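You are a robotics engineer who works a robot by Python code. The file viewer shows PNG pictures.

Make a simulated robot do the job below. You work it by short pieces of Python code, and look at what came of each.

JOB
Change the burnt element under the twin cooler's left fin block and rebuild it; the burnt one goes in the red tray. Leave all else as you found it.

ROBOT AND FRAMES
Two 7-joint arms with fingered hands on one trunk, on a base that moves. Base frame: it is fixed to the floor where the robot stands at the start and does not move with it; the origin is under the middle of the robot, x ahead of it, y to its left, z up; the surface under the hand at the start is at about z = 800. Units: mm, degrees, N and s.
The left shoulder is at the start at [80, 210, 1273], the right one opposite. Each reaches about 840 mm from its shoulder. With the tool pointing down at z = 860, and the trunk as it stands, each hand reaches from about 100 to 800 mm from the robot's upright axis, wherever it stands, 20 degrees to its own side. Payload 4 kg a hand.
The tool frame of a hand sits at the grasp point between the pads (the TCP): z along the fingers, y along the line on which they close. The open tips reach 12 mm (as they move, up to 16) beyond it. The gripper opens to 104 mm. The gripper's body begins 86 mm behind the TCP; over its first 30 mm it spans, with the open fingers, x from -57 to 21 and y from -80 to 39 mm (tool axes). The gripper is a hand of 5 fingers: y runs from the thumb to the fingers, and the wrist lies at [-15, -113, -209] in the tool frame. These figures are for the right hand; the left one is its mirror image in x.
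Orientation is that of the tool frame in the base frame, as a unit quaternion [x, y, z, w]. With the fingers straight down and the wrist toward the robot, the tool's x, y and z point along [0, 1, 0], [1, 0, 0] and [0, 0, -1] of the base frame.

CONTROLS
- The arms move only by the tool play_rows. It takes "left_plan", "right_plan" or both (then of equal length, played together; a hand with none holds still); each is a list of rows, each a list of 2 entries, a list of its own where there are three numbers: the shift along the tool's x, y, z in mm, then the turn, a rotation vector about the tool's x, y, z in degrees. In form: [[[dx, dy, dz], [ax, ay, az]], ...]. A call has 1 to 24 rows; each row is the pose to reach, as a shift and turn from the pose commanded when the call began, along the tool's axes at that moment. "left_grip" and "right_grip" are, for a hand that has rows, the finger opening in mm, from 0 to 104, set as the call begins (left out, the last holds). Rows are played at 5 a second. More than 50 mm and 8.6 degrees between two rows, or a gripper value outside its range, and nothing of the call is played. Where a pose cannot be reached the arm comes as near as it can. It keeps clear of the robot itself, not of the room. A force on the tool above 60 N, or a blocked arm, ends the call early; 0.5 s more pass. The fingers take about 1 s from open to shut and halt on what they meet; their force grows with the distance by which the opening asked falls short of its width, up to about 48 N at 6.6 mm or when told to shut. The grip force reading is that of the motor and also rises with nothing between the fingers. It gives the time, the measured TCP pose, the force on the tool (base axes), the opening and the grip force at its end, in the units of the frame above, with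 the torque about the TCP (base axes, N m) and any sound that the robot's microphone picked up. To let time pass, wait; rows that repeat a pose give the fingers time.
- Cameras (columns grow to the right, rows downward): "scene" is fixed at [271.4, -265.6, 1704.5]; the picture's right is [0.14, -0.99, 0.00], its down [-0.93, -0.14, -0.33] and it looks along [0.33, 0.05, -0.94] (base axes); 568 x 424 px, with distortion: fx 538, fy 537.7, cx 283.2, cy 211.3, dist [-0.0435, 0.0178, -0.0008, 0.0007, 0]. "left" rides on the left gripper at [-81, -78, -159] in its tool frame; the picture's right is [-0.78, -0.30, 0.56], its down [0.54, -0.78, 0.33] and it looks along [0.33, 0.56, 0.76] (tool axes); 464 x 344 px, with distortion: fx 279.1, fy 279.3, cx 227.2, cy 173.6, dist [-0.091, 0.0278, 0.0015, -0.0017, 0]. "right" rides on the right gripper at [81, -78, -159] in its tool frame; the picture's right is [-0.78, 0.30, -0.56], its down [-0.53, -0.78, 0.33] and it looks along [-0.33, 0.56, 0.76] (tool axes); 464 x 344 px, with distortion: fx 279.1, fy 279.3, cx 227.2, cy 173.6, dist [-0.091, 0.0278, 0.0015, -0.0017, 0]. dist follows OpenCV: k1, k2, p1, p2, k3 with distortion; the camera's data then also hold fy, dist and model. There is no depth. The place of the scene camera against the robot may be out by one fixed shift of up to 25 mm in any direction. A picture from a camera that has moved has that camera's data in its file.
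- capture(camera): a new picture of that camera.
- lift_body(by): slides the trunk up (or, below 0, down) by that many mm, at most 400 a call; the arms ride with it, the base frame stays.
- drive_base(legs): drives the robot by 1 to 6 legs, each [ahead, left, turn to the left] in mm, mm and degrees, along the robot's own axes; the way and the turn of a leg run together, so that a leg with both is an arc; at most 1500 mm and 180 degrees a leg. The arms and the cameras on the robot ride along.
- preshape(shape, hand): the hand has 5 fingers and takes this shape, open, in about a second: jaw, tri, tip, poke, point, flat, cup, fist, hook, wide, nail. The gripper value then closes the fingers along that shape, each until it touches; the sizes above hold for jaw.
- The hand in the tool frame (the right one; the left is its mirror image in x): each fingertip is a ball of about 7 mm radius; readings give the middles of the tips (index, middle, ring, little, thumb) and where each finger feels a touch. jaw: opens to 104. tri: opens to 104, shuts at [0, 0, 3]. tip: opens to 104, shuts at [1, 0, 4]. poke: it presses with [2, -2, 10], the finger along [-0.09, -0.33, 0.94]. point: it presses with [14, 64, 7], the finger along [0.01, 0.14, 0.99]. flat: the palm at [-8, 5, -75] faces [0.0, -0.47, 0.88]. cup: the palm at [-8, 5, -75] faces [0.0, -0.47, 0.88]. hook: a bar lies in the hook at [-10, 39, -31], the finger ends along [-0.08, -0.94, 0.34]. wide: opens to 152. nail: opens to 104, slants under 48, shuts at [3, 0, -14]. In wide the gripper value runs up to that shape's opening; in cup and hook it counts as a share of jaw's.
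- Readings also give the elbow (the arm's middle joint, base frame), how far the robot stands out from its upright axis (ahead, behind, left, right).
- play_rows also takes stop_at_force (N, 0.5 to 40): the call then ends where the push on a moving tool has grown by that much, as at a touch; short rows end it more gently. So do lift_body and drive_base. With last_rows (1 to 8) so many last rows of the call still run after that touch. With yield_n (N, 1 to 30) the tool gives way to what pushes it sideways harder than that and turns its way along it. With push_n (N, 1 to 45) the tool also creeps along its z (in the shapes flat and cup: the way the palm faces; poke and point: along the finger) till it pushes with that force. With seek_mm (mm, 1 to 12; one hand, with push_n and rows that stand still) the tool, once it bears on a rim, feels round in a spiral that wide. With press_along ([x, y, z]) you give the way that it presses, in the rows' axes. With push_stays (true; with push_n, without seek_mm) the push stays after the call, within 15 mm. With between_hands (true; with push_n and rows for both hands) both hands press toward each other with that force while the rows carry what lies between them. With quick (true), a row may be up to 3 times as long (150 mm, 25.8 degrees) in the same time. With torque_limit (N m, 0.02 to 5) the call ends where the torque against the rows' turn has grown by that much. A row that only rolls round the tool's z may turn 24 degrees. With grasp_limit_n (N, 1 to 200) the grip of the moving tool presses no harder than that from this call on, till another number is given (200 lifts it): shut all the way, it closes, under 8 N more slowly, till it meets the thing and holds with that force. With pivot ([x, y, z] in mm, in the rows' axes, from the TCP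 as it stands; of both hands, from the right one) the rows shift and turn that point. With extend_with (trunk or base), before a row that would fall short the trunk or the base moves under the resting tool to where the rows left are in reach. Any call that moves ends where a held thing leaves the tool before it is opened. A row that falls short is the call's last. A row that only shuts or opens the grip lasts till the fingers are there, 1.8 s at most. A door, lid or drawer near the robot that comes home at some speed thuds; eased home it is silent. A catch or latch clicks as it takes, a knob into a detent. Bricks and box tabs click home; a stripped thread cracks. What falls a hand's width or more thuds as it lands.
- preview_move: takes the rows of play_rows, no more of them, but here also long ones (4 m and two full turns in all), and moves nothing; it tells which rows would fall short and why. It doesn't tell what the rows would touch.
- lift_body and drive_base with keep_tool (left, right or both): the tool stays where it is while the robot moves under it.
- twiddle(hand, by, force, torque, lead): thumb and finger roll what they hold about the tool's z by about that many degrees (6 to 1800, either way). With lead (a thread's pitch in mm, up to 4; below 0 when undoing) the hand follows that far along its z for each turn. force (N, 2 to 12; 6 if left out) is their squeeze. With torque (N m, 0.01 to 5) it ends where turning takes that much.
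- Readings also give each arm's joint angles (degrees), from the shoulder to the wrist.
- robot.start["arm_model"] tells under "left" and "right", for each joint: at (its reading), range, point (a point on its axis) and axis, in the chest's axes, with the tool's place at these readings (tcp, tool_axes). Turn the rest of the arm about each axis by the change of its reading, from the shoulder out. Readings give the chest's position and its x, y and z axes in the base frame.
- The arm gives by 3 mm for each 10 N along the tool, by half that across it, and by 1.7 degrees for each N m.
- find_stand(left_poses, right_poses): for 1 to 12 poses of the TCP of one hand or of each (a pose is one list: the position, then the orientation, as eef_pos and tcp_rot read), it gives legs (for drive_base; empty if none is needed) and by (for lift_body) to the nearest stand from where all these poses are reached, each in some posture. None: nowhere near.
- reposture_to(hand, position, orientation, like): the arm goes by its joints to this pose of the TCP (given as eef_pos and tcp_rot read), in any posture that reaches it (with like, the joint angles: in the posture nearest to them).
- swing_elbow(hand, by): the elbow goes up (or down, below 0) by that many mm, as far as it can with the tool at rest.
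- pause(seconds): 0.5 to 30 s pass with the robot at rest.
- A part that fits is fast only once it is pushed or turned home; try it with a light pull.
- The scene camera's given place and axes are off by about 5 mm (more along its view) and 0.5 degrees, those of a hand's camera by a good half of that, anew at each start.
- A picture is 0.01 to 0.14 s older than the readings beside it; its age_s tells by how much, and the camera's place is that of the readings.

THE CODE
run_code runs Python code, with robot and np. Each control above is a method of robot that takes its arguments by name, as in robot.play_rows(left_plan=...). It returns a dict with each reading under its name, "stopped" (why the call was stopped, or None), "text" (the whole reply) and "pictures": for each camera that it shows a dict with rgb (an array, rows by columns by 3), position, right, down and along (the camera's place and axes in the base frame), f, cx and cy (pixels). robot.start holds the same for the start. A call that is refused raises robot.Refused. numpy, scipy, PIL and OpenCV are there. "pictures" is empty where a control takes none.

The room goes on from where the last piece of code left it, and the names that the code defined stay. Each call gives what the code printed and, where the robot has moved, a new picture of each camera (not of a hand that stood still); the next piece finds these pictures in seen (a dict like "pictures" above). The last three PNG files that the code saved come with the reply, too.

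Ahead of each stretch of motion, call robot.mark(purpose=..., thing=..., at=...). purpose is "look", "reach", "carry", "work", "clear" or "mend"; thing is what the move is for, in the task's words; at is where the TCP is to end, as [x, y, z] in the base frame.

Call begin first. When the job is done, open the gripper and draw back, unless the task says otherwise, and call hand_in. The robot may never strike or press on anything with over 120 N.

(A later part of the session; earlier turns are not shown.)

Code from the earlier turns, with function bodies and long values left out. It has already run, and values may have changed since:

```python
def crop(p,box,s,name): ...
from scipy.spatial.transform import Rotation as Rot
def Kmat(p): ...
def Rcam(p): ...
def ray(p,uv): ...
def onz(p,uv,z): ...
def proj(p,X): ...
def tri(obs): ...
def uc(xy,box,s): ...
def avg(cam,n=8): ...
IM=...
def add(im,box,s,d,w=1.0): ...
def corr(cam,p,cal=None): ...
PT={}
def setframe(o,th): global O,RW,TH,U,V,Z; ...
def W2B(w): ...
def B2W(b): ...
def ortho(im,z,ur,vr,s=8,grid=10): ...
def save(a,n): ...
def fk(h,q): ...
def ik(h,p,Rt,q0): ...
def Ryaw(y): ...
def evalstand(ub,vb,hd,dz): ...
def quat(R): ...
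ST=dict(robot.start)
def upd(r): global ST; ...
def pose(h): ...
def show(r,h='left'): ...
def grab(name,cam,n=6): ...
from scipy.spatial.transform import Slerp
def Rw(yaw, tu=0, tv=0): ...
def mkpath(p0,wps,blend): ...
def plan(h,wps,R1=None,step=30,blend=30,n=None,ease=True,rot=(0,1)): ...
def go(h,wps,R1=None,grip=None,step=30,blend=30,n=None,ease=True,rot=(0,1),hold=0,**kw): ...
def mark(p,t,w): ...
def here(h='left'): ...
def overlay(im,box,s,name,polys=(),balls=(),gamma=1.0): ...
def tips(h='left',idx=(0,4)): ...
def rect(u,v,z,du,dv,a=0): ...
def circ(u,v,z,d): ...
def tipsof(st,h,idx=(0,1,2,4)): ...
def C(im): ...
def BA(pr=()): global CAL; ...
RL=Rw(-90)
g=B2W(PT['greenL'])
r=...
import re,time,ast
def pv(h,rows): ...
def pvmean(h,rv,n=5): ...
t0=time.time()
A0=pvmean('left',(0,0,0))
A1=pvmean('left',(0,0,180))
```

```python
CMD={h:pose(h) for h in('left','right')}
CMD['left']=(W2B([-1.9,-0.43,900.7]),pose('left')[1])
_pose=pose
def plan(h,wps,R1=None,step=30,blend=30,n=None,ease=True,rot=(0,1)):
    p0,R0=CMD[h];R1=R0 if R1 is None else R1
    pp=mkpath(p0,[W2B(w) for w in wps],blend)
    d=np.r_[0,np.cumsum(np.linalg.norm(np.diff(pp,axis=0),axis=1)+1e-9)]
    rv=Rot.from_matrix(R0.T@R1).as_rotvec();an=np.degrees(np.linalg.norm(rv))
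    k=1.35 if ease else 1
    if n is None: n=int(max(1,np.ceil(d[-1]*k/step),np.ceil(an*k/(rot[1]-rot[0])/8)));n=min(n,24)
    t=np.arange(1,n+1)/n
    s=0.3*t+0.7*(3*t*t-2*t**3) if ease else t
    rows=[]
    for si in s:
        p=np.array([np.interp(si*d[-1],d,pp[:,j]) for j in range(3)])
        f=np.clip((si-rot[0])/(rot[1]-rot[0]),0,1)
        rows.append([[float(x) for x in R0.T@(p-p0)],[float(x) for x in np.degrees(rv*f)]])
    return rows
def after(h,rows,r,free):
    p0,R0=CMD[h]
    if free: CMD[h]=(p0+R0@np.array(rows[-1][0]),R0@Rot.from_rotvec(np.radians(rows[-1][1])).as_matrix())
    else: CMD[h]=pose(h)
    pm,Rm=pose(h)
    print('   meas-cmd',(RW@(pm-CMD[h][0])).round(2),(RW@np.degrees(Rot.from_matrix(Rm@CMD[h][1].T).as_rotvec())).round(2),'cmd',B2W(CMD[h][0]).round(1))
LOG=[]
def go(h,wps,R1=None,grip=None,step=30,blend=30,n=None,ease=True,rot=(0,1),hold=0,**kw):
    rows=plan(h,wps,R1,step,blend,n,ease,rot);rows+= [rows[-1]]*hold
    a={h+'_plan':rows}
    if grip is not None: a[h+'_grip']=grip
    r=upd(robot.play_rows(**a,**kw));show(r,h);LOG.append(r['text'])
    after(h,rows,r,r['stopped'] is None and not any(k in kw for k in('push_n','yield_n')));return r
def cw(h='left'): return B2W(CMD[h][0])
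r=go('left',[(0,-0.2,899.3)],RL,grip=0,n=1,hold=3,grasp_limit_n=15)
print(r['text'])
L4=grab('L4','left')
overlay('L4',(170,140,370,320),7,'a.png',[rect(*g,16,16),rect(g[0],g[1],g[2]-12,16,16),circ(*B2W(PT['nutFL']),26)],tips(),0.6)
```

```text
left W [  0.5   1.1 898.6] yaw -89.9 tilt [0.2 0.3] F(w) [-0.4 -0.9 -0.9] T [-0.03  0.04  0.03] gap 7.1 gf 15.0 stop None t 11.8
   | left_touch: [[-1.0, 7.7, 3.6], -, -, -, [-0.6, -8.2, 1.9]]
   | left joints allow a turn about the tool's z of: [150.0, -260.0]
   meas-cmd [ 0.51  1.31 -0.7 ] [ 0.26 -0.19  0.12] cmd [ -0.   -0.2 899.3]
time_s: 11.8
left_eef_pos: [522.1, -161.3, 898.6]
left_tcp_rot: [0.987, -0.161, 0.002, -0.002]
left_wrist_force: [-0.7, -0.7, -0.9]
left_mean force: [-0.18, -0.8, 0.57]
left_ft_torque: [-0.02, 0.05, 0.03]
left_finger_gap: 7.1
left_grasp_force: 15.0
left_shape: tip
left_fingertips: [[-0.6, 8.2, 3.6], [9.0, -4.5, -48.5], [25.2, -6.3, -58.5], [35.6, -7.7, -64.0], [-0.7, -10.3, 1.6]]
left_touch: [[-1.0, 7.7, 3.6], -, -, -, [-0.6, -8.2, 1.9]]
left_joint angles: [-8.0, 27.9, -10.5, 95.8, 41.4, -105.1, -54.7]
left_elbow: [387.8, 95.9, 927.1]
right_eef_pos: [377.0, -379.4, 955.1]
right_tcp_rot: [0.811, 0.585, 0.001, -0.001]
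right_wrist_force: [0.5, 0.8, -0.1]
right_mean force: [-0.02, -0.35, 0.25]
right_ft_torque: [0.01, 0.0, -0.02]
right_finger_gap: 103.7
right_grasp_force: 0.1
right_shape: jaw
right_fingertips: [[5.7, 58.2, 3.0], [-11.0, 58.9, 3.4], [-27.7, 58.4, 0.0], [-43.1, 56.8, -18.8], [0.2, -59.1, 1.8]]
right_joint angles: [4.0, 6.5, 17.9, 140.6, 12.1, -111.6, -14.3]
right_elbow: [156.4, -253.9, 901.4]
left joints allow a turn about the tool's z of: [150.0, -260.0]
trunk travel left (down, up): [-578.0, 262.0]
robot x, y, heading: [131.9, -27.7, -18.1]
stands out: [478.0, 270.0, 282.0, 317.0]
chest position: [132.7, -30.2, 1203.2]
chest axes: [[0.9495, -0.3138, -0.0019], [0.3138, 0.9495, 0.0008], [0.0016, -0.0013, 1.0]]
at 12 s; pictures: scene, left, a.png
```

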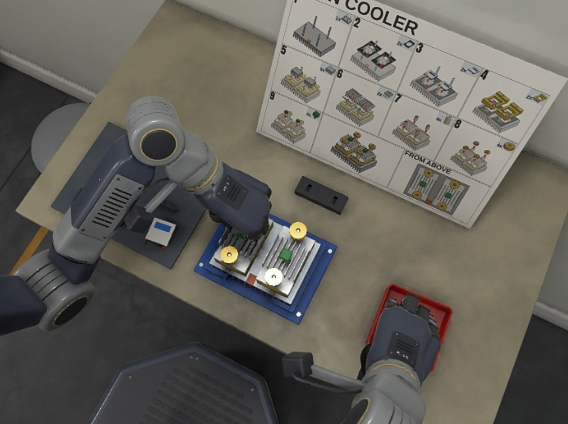

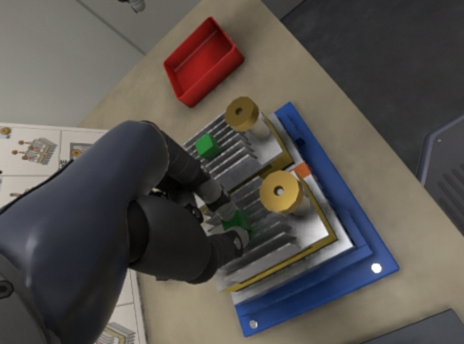

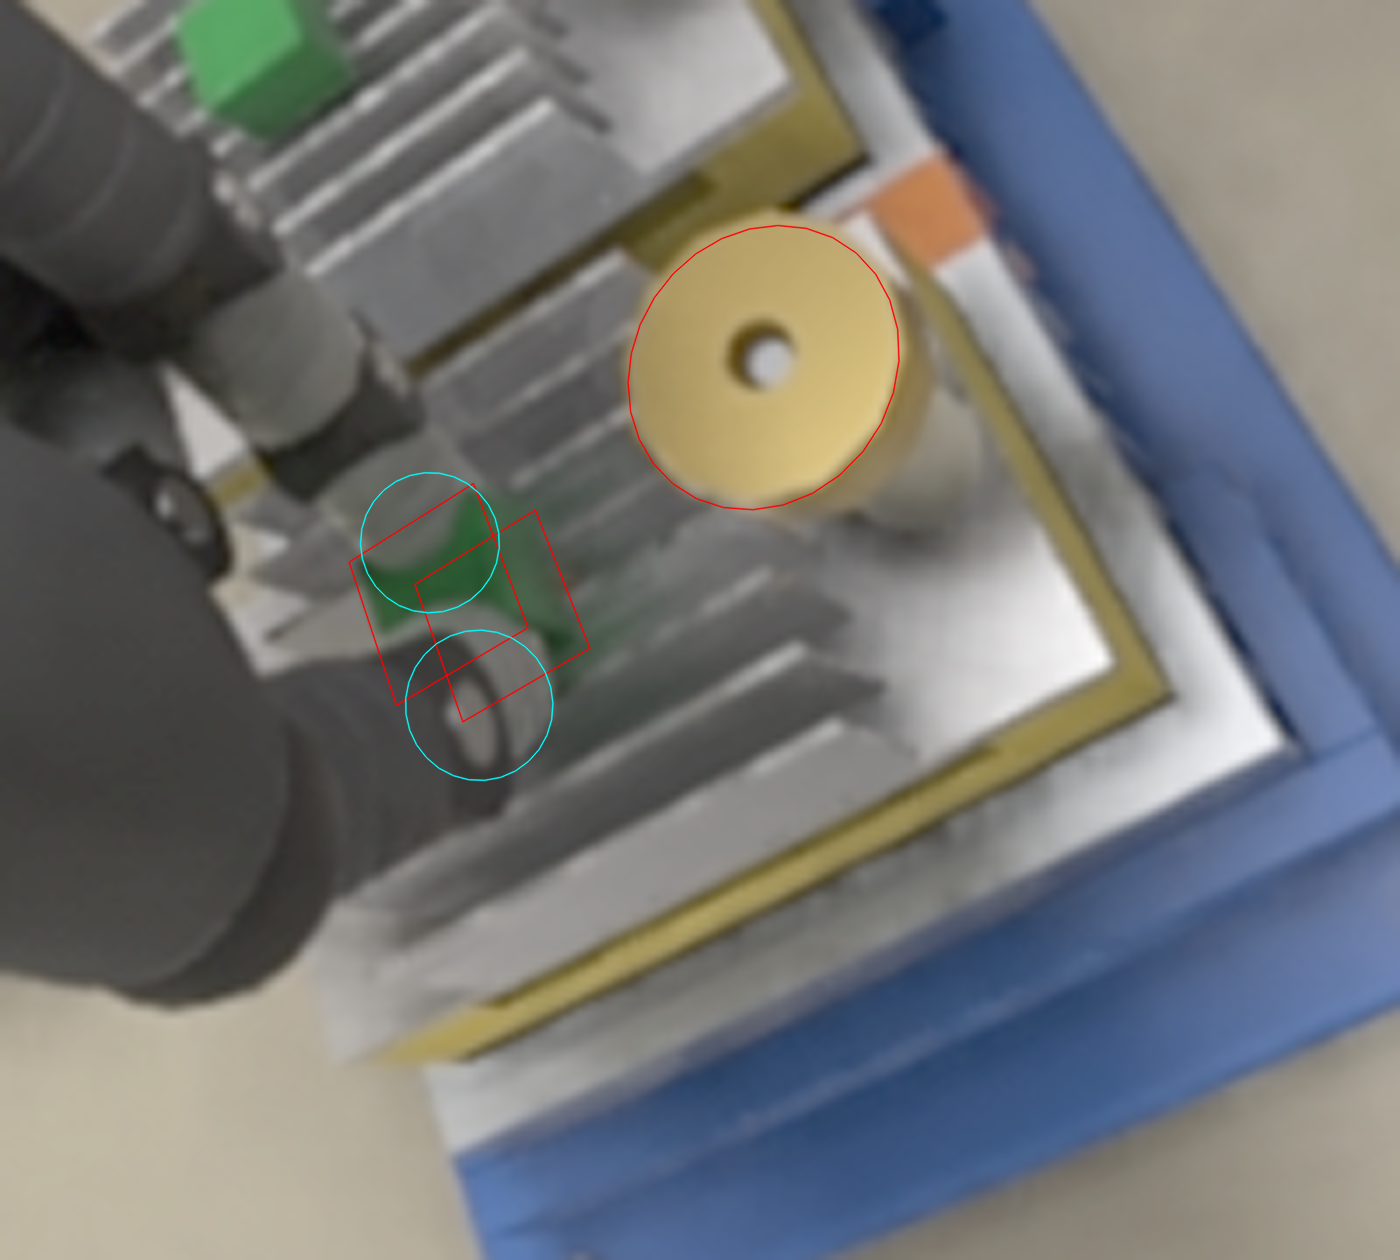

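```python
PICK={'probe':cw().copy()}
mark('work','green probe: pull out',(0,-0.2,930))
r=go('left',[(0,-0.2,902.3)],RL,grip=0,n=3,ease=False,hold=2,grasp_limit_n=7)
print(ST['left_fingertips'],ST['left_mean force'])
L5=grab('L5','left')
overlay('L5',(170,140,370,320),7,'a.png',[rect(*g,16,16),rect(g[0],g[1],g[2]-12,16,16),circ(*B2W(PT['nutFL']),26)],tips(),0.6)
```

```text
left W [  1.    0.  902.5] yaw -89.9 tilt [0.2 0.3] F(w) [-0.5 -1.3  0.3] T [-0.01  0.04 -0.01] gap 6.5 gf 7.1 stop None t 13.2
   | left_touch: [[-1.0, 8.0, 3.6], -, -, -, [-0.1, -8.5, 3.0]]
   | left joints allow a turn about the tool's z of: [150.0, -260.0]
   | heard: pop
   meas-cmd [0.98 0.21 0.2 ] [ 0.26 -0.19  0.12] cmd [ -0.   -0.2 902.3]
[[-0.9, 9.4, 3.9], [9.3, -1.9, -57.5], [24.4, -4.6, -64.8], [35.6, -4.8, -70.7], [-0.5, -10.6, 2.6]] [-0.82, -1.41, -0.69]
at 13 s; pictures: scene, left, a.png
```

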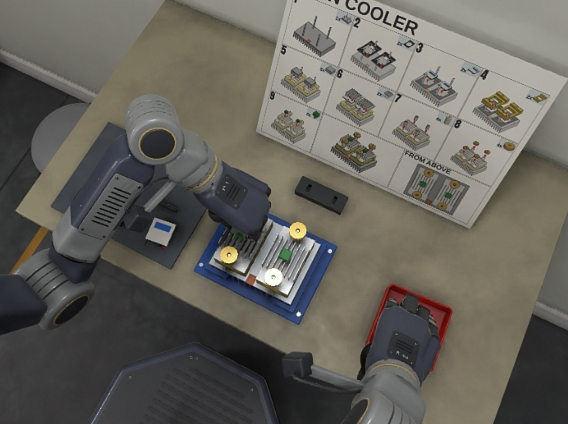

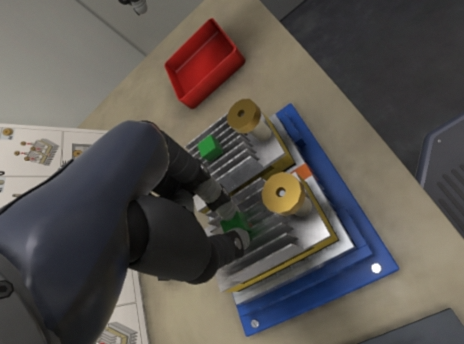

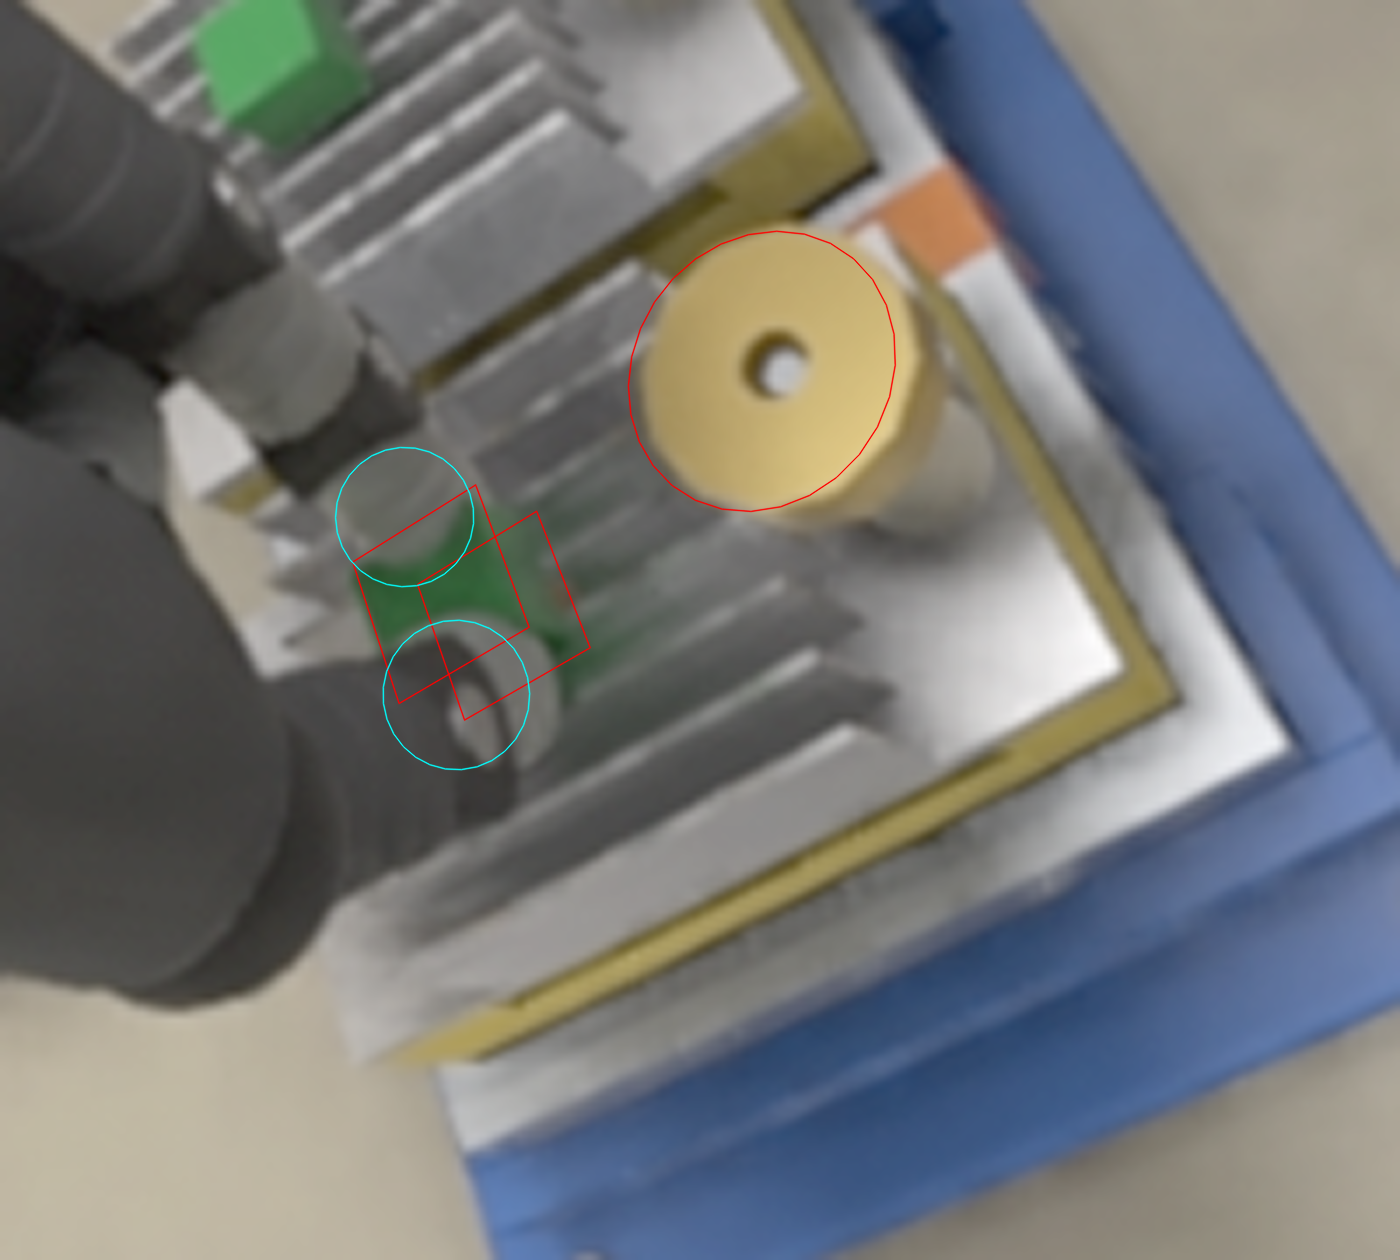

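```python
CP={}
def grab(name,cam,n=6):
    p=avg(cam,n); IM[name]=(cam,p,None if cam=='scene' else pose(cam))
    if cam!='scene': CP[name]=CMD[cam]
    return p
mark('carry','green probe to its holder',(146,-48,845))
print(robot.preview_move(left_plan=plan('left',[(0,-0.2,950),(146,-48,950),(146,-48,855)],RL,blend=[20,50]))['text'])
r=go('left',[(0,-0.2,925)],RL,step=8)
L6=grab('L6','left')
overlay('L6',(170,140,370,320),7,'a.png',[circ(*B2W(PT['nutFL']),26)],tips(),0.6)
```

```text
every row is in reach
left fingertips at the last pose, as now bent (base frame): [[640.0, -263.0, 851.0], [654.0, -255.0, 913.0], [670.0, -257.0, 920.0], [680.0, -261.0, 926.0], [647.0, -243.0, 852.0]]
left W [  0.9  -0.3 925.2] yaw -89.9 tilt [0.2 0.3] F(w) [0.2 0.3 0.6] T [-0.03  0.04  0.01] gap 5.8 gf 7.1 stop None t 14.3
   | left_touch: [[-0.9, 7.0, 4.3], -, -, -, [0.4, -9.2, 2.3]]
   | left joints allow a turn about the tool's z of: [150.0, -260.0]
   meas-cmd [ 0.89 -0.14  0.2 ] [ 0.26 -0.19  0.12] cmd [ -0.   -0.2 925. ]
at 14 s; pictures: scene, left, a.png
```

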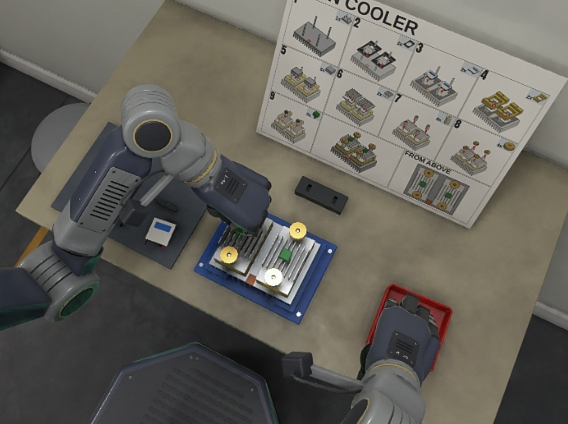

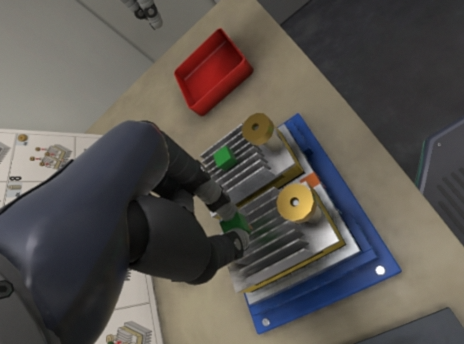

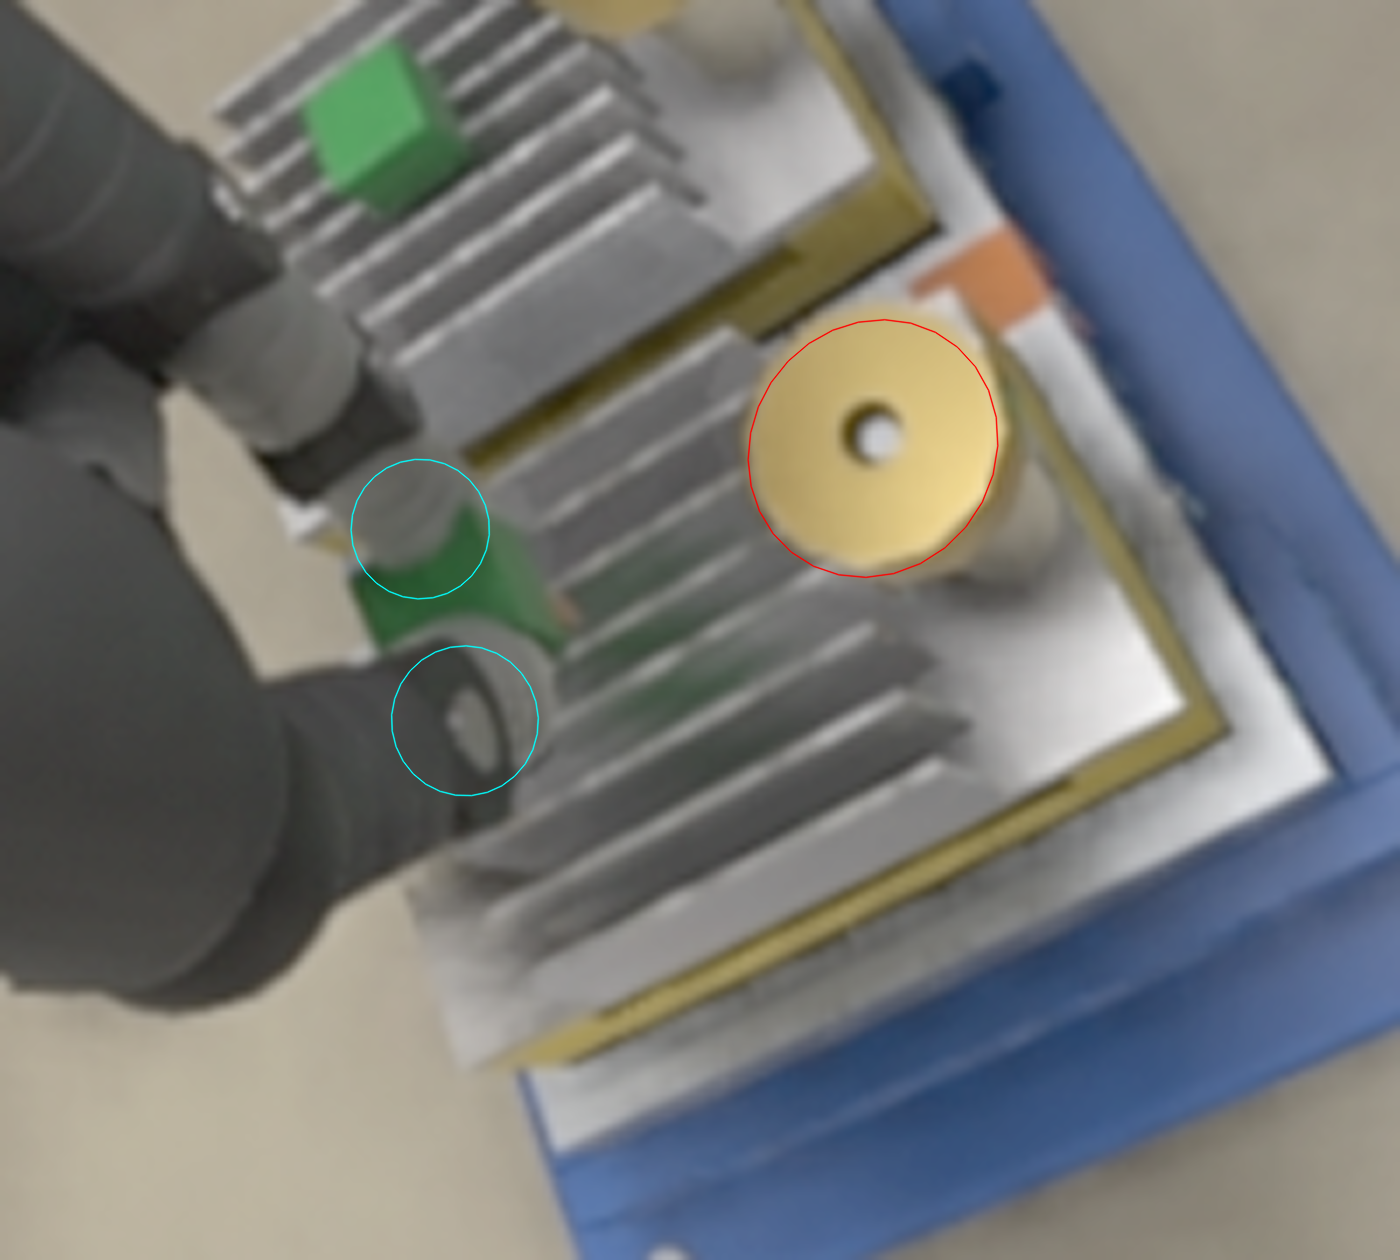

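```python
print(ST['left_fingertips'])
CMD['left']=(CMD['left'][0]+0.6*U,Slerp([0,1],Rot.from_matrix([CMD['left'][1],pose('left')[1]]))(0.8).as_matrix())
PICK['probe']=PICK['probe']+[0.6,0,0]
r=go('left',[(0.6,-0.2,948),(130,-44,945),(146.5,-48,900),(146.5,-48,848)],RL,blend=[12,50,20],step=28)
print(ST['left_fingertips'],ST['left_joint angles'],B2W(ST['left_elbow']),ST['chest position'])
L7=grab('L7','left');S2=grab('S2','scene')
h1=B2W(PT['hole1']);h2=B2W(PT['hole2'])
overlay('L7',(170,110,370,290),7,'a.png',[rect(*h1,14,6),rect(*h2,14,6)],tips(),0.6)
```

```text
[[-1.0, 9.3, 3.8], [9.1, -2.4, -58.7], [25.6, -4.5, -66.4], [35.6, -4.8, -70.7], [0.7, -11.4, 2.5]]
left W [145.7 -47.9 846.7] yaw -90.0 tilt [-0.1 -0.2] F(w) [ 0.1  0.  -0.2] T [-0.01 -0.    0.01] gap 5.8 gf 7.7 stop None t 17.2
   | left_touch: [[-1.4, 8.0, 4.1], -, -, -, [-0.1, -8.2, 2.5]]
   | left joints allow a turn about the tool's z of: [30.0, -170.0]
   meas-cmd [-0.79  0.07 -1.3 ] [-0.24  0.08  0.01] cmd [146.5 -48.  848. ]
[[-1.0, 9.3, 3.8], [9.1, -2.4, -58.7], [25.6, -4.5, -66.4], [35.6, -4.8, -70.7], [0.7, -11.4, 2.5]] [-12.6, 50.9, -10.3, 47.2, 42.8, -84.4, -69.6] [-118.35547007  167.22680938  996.9       ] [133.2, -30.1, 1203.3]
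at 17 s; pictures: scene, left, a.png
```

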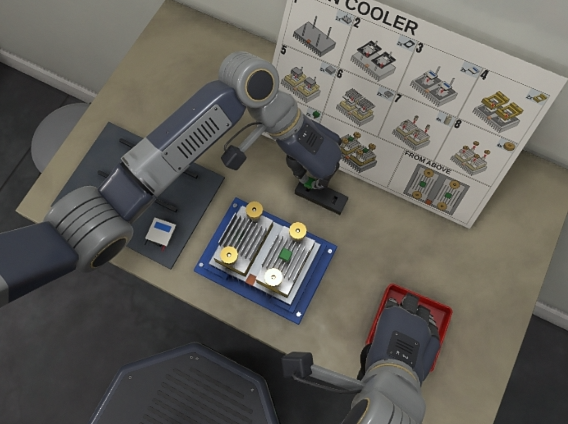

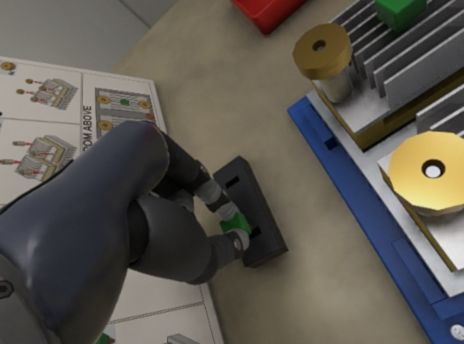

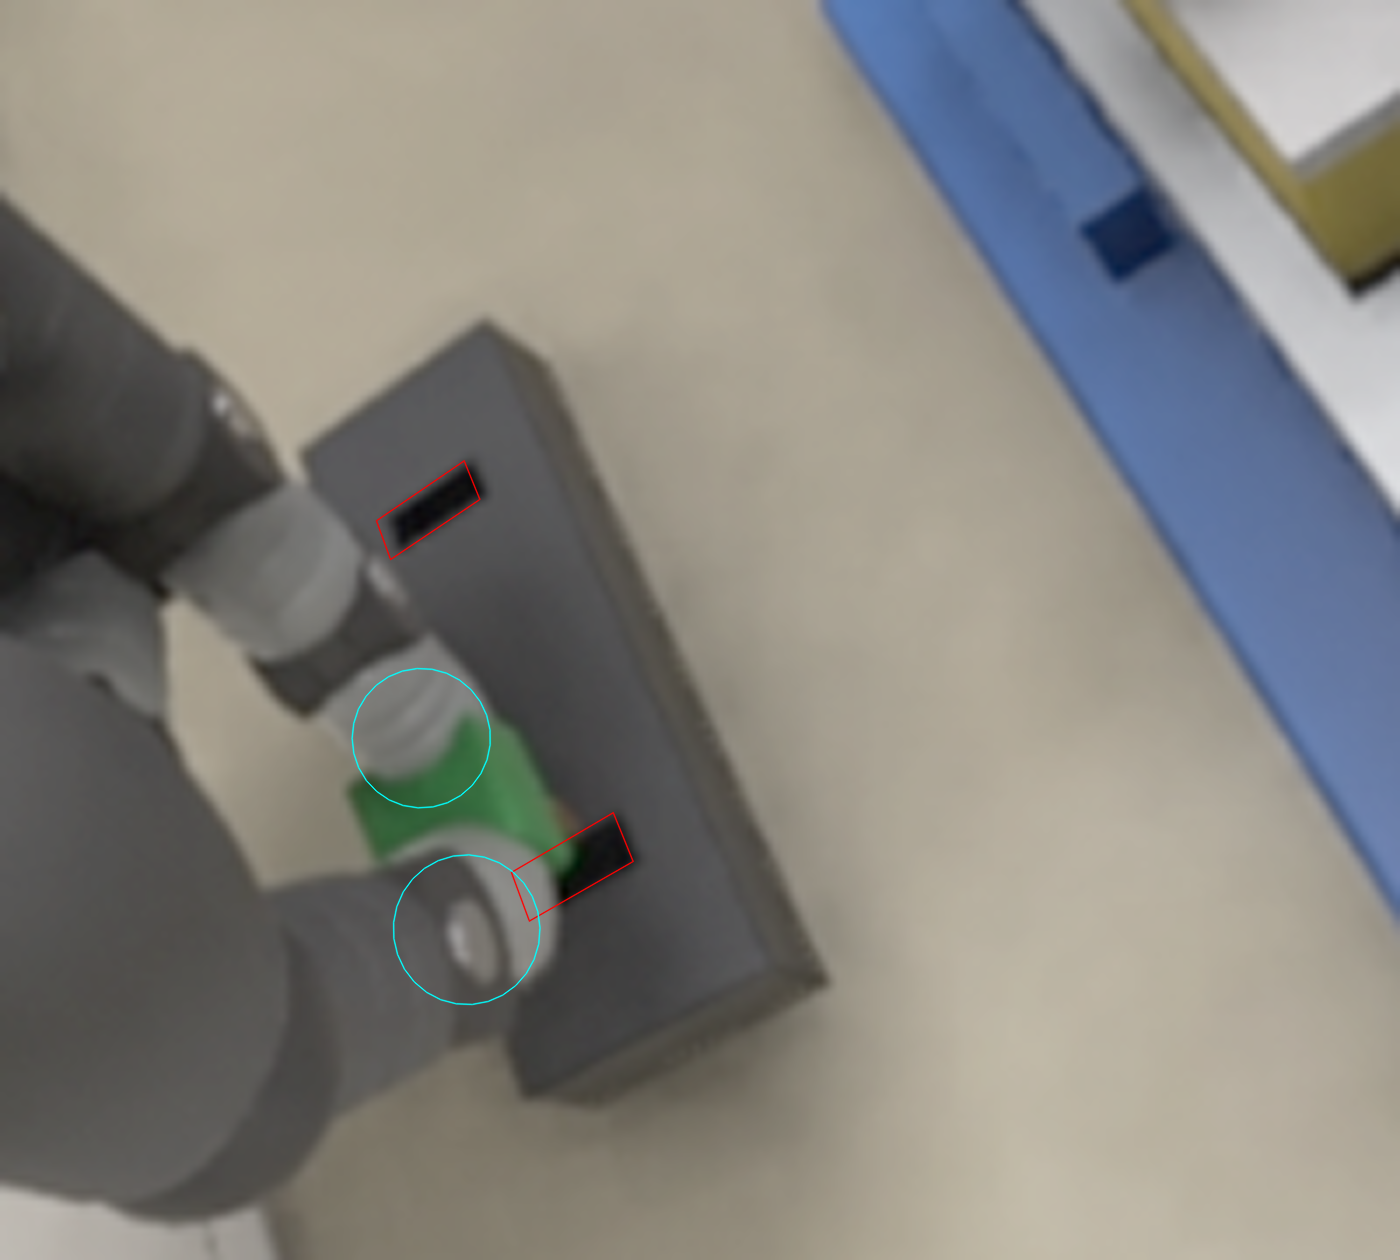

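```python
add('L7',(170,110),7,dict(hole2=(434,505),hBR=(301,455),hBL=(523,1094),hFL=(773,964)))
crop(L7,(290,10,464,344),4,'b.png')
def T2W(pts,h='left',P_=None):
    p,R=P_ or pose(h);return [tuple(B2W(p+R@np.array(q,float))) for q in pts]
def boxw(r0,r1): return [r0,r1]+[[a,b] for a,b in zip(r0,r1)]
def trect(x,y,z,dx,dy): return [(x+a*dx/2,y+b*dy/2,z) for a,b in((1,1),(1,-1),(-1,-1),(-1,1))]
pl=boxw(T2W(trect(-.7,0,1,16,16)),T2W(trect(-.7,0,13,16,16)))+[T2W(trect(-.7,0,21,10,4))]
a=overlay('L7',(205,195,275,260),12,None,pl+[rect(*h1,14,6)],[],0.6)
b=overlay('L7',(205,195,275,260),12,None,[],[],0.6)
save(np.hstack([a,b]),'a.png')
crop(S2,(285,150,355,220),12,'c.png')
```

```text
at 17 s; pictures: b.png, a.png, c.png
```

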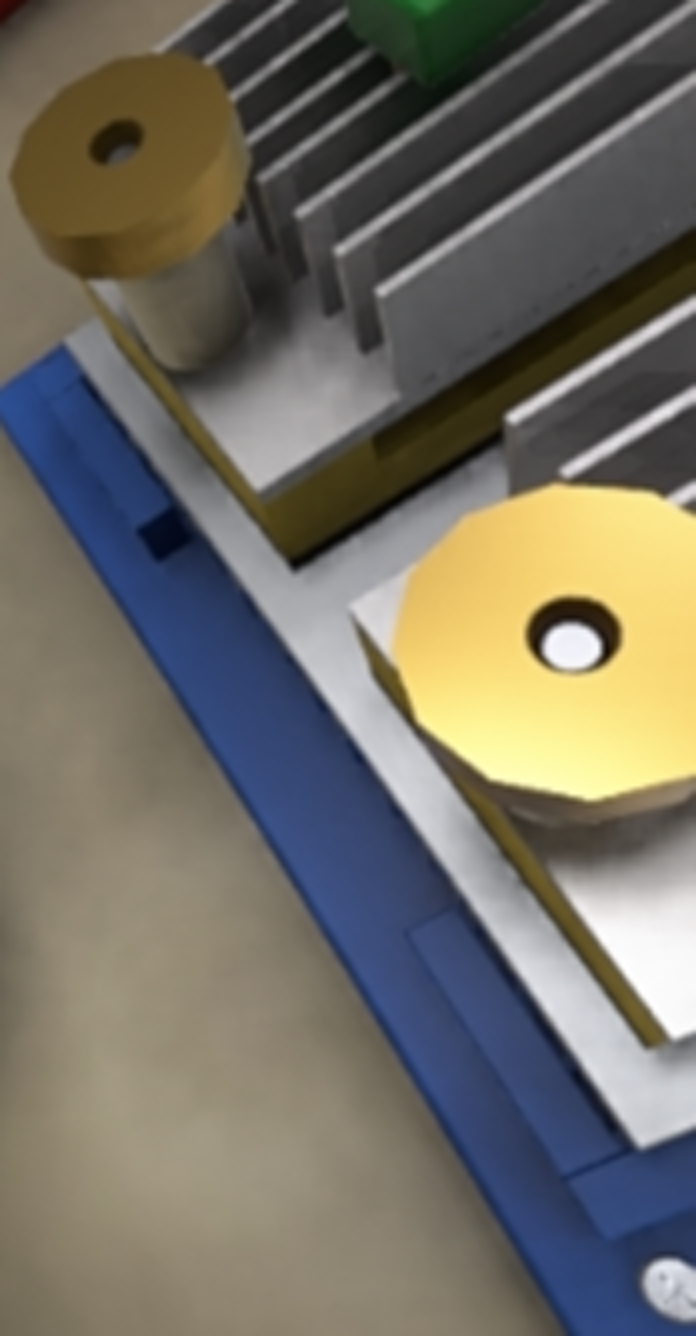

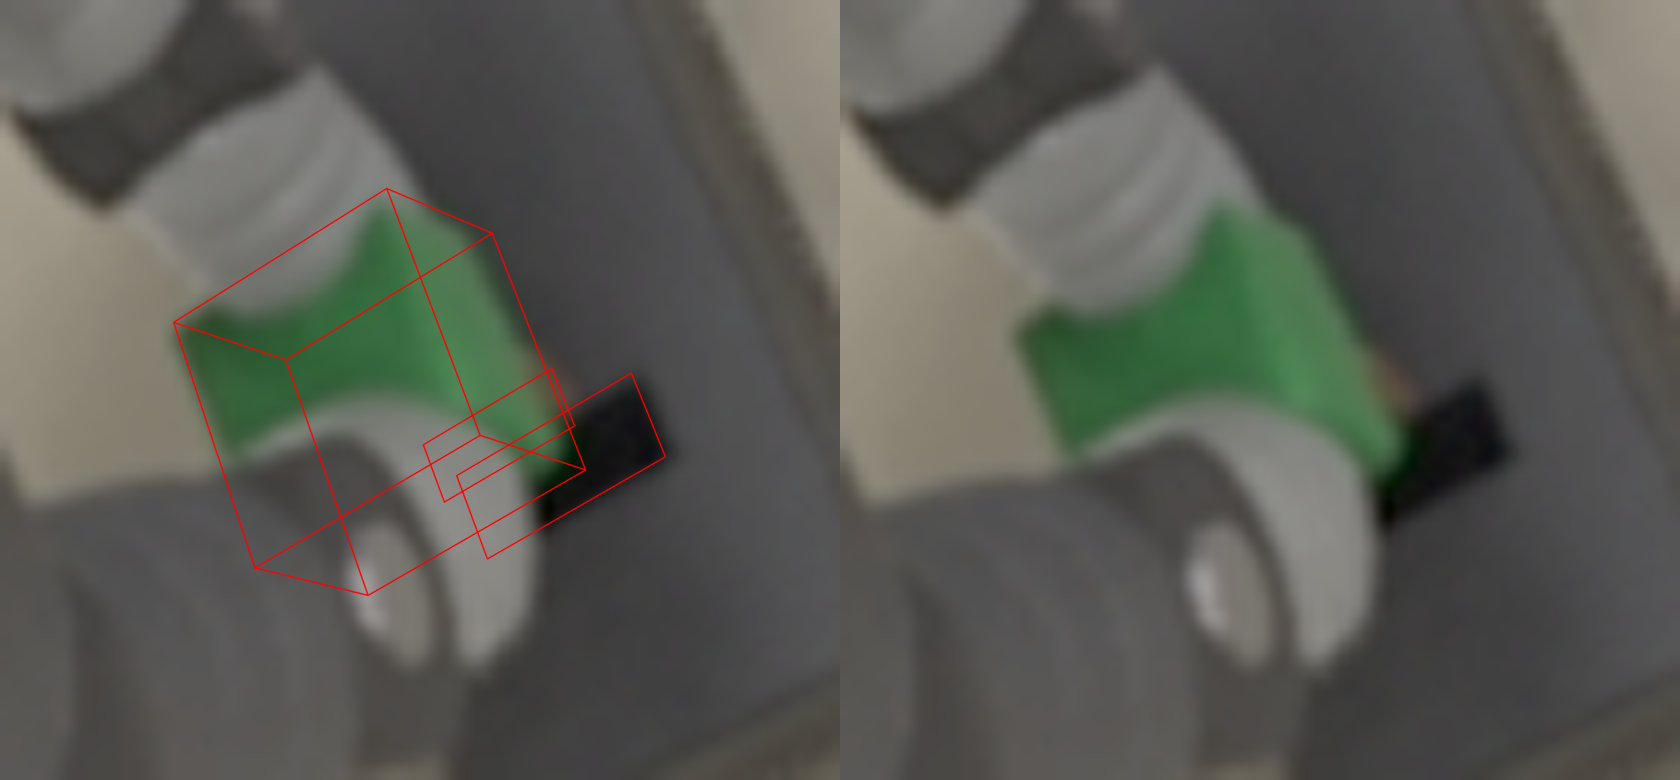

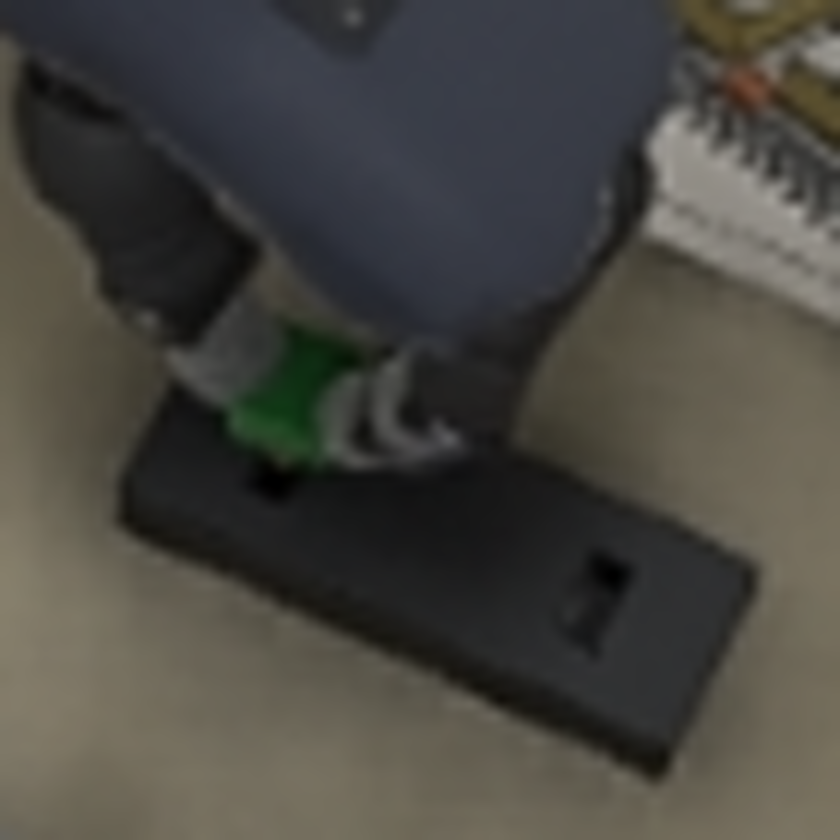

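```python
r=go('left',[(146.3,-48,826)],RL,step=3,ease=False,stop_at_force=2.5)
L8=grab('L8','left')
pl=boxw(T2W(trect(-.7,0,1,16,16)),T2W(trect(-.7,0,12,16,16)))
a=overlay('L8',(205,165,295,275),8,None,pl+[rect(*h1,14,6),rect(*h2,14,6)],[],0.6)
b=overlay('L8',(205,165,295,275),8,None,[],[],0.6)
save(np.hstack([a,b]),'a.png')
```

```text
left W [146.3 -48.7 828.3] yaw -90.0 tilt [-0.1 -0.2] F(w) [ 0.6  0.2 -0.6] T [-0.01 -0.04  0.  ] gap 5.8 gf 6.8 stop stopped in row 8 (left hand): the force on the tool changed by as much as was asked; the commanded pose now lies on the row's line, as far along as the tool got t 19.5
   | left_touch: [[-1.5, 6.9, 4.3], -, -, -, [0.0, -8.7, 3.6]]
   | left joints allow a turn about the tool's z of: [30.0, -170.0]
   | stopped in row 8 (left hand): the force on the tool changed by as much as was asked; the commanded pose now lies on the row's line, as far along as the tool got
   meas-cmd [0. 0. 0.] [0. 0. 0.] cmd [146.3 -48.7 828.3]
at 19 s; pictures: scene, left, a.png
```

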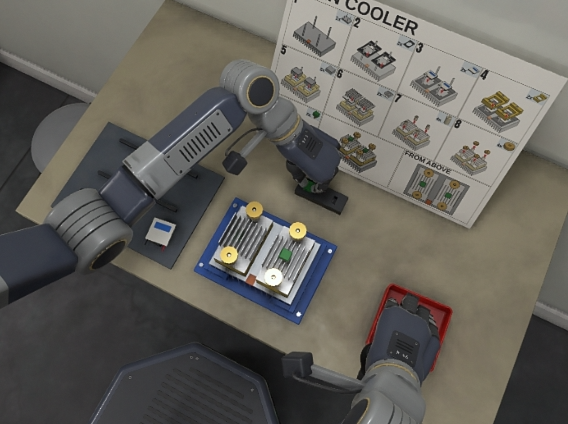

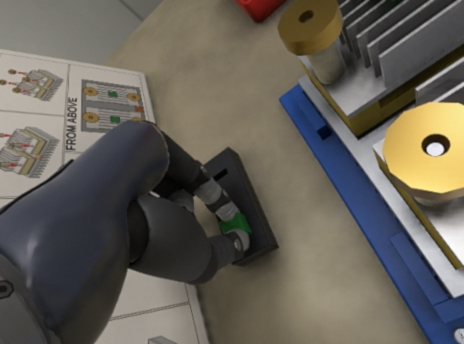

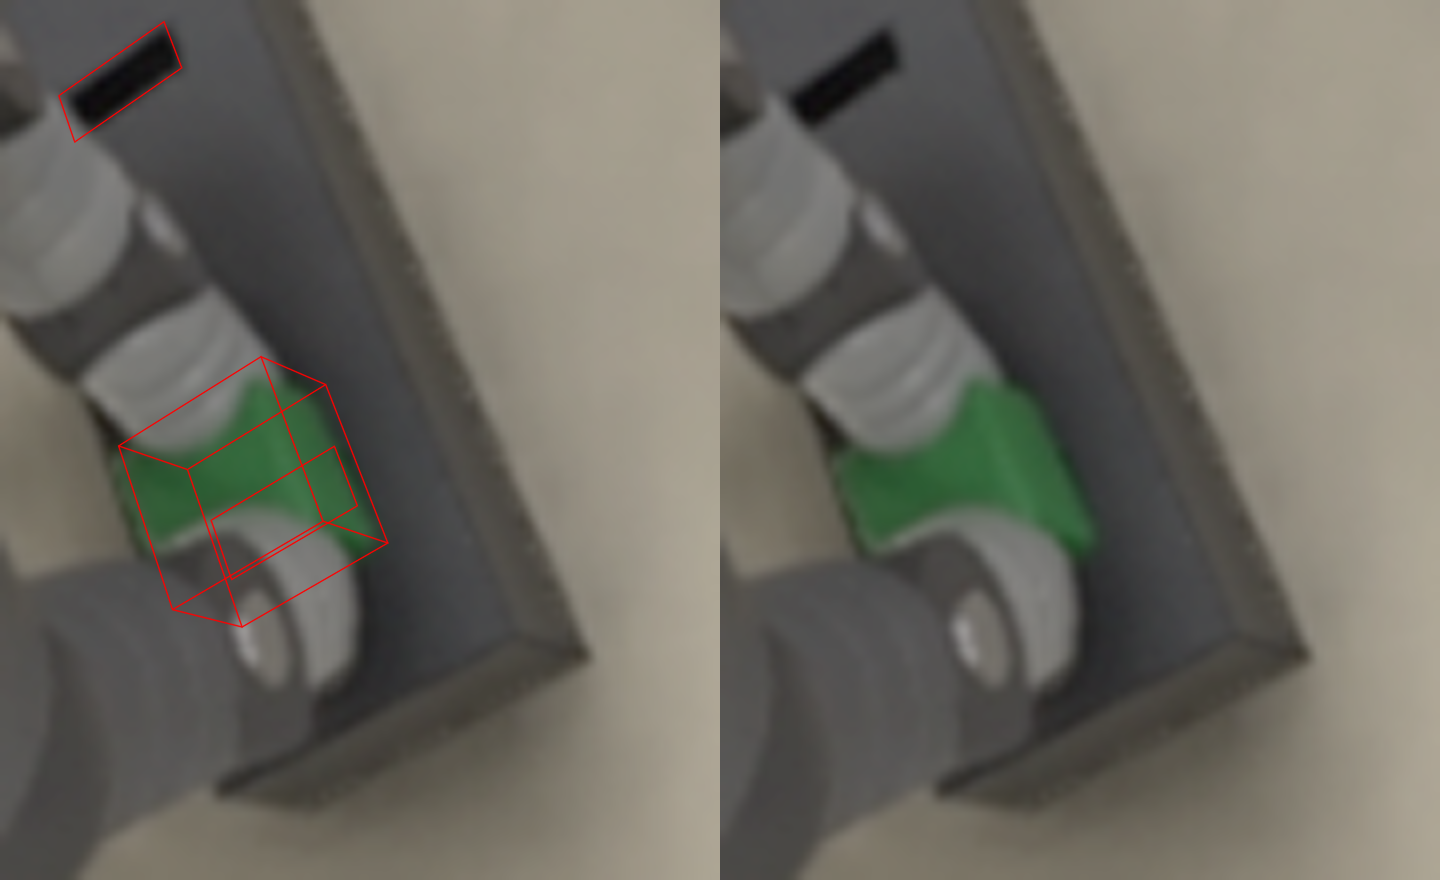

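```python
def after(h,rows,r,free):
    p0,R0=CMD[h];pm,Rm=pose(h)
    if free: CMD[h]=(p0+R0@np.array(rows[-1][0]),R0@Rot.from_rotvec(np.radians(rows[-1][1])).as_matrix())
    elif r['stopped'] and "row's line" in r['stopped']:
        k=int(re.search(r'row (\d+)',r['stopped']).group(1));rr=[[[0,0,0],[0,0,0]]]+rows;best=None
        for i in range(max(0,k-4),min(k,len(rows))):
            a=p0+R0@np.array(rr[i][0]);b=p0+R0@np.array(rr[i+1][0]);d=b-a
            t=np.clip((pm-a)@d/(d@d+1e-9),0,1);q=a+t*d
            if best is None or np.linalg.norm(q-pm)<best[0]: best=(np.linalg.norm(q-pm),q,np.array(rr[i][1])*(1-t)+t*np.array(rr[i+1][1]))
        CMD[h]=(best[1],R0@Rot.from_rotvec(np.radians(best[2])).as_matrix())
    else:
        p1=p0+R0@np.array(rows[-1][0]);R1=R0@Rot.from_rotvec(np.radians(rows[-1][1])).as_matrix()
        CMD[h]=(np.array([p1[0],p1[1],pm[2]]) if np.linalg.norm((p1-pm)[:2])<1.8 else pm,R1 if Rot.from_matrix(R1@Rm.T).magnitude()<0.015 else Rm)
    print('   meas-cmd',(RW@(pm-CMD[h][0])).round(2),(RW@np.degrees(Rot.from_matrix(Rm@CMD[h][1].T).as_rotvec())).round(2),'cmd',B2W(CMD[h][0]).round(1))
CMD['left']=(W2B([146.3,-48,828.3]),RL);PLACE={'probe':cw().copy()}
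mark('clear','green probe',(146.3,-48,835))
r=go('left',[cw()+[0,0,0.3]],RL,grip=30,n=1,hold=1)
mark('reach','back nut of the left fin block',(41,0,904))
r=go('left',[(146.3,-48,925),(55,-6,940),(41.3,0,925)],RL,grip=40,blend=[45,20],step=30)
L9=grab('L9','left');S3=grab('S3','scene')
overlay('L9',(170,130,370,310),7,'a.png',[circ(*B2W(PT['nutBL']),26),circ(*B2W(PT['nutFL']),26),circ(*B2W(PT['nutBR']),26)],tips(),0.7)
crop(S3,(285,150,355,220),10,'c.png')
```

```text
left W [146.2 -48.6 828.1] yaw -90.0 tilt [-0.1 -0.2] F(w) [ 0.2 -1.  -0.6] T [ 0.01 -0.02  0.01] gap 29.5 gf 0.2 stop None t 21.2
   | left joints allow a turn about the tool's z of: [30.0, -170.0]
   meas-cmd [-0.14 -0.62 -0.5 ] [-0.24  0.08  0.01] cmd [146.3 -48.  828.6]
left W [ 41.3  -0.3 924.5] yaw -89.9 tilt [ 0.  -0.1] F(w) [-0.2  0.3  0.2] T [-0.08 -0.02 -0.01] gap 37.1 gf 0.1 stop None t 23.6
   | left joints allow a turn about the tool's z of: [140.0, -250.0]
   meas-cmd [ 0.01 -0.31 -0.5 ] [-0.11 -0.02  0.12] cmd [ 41.3  -0.  925. ]
at 24 s; pictures: scene, left, a.png, c.png
```

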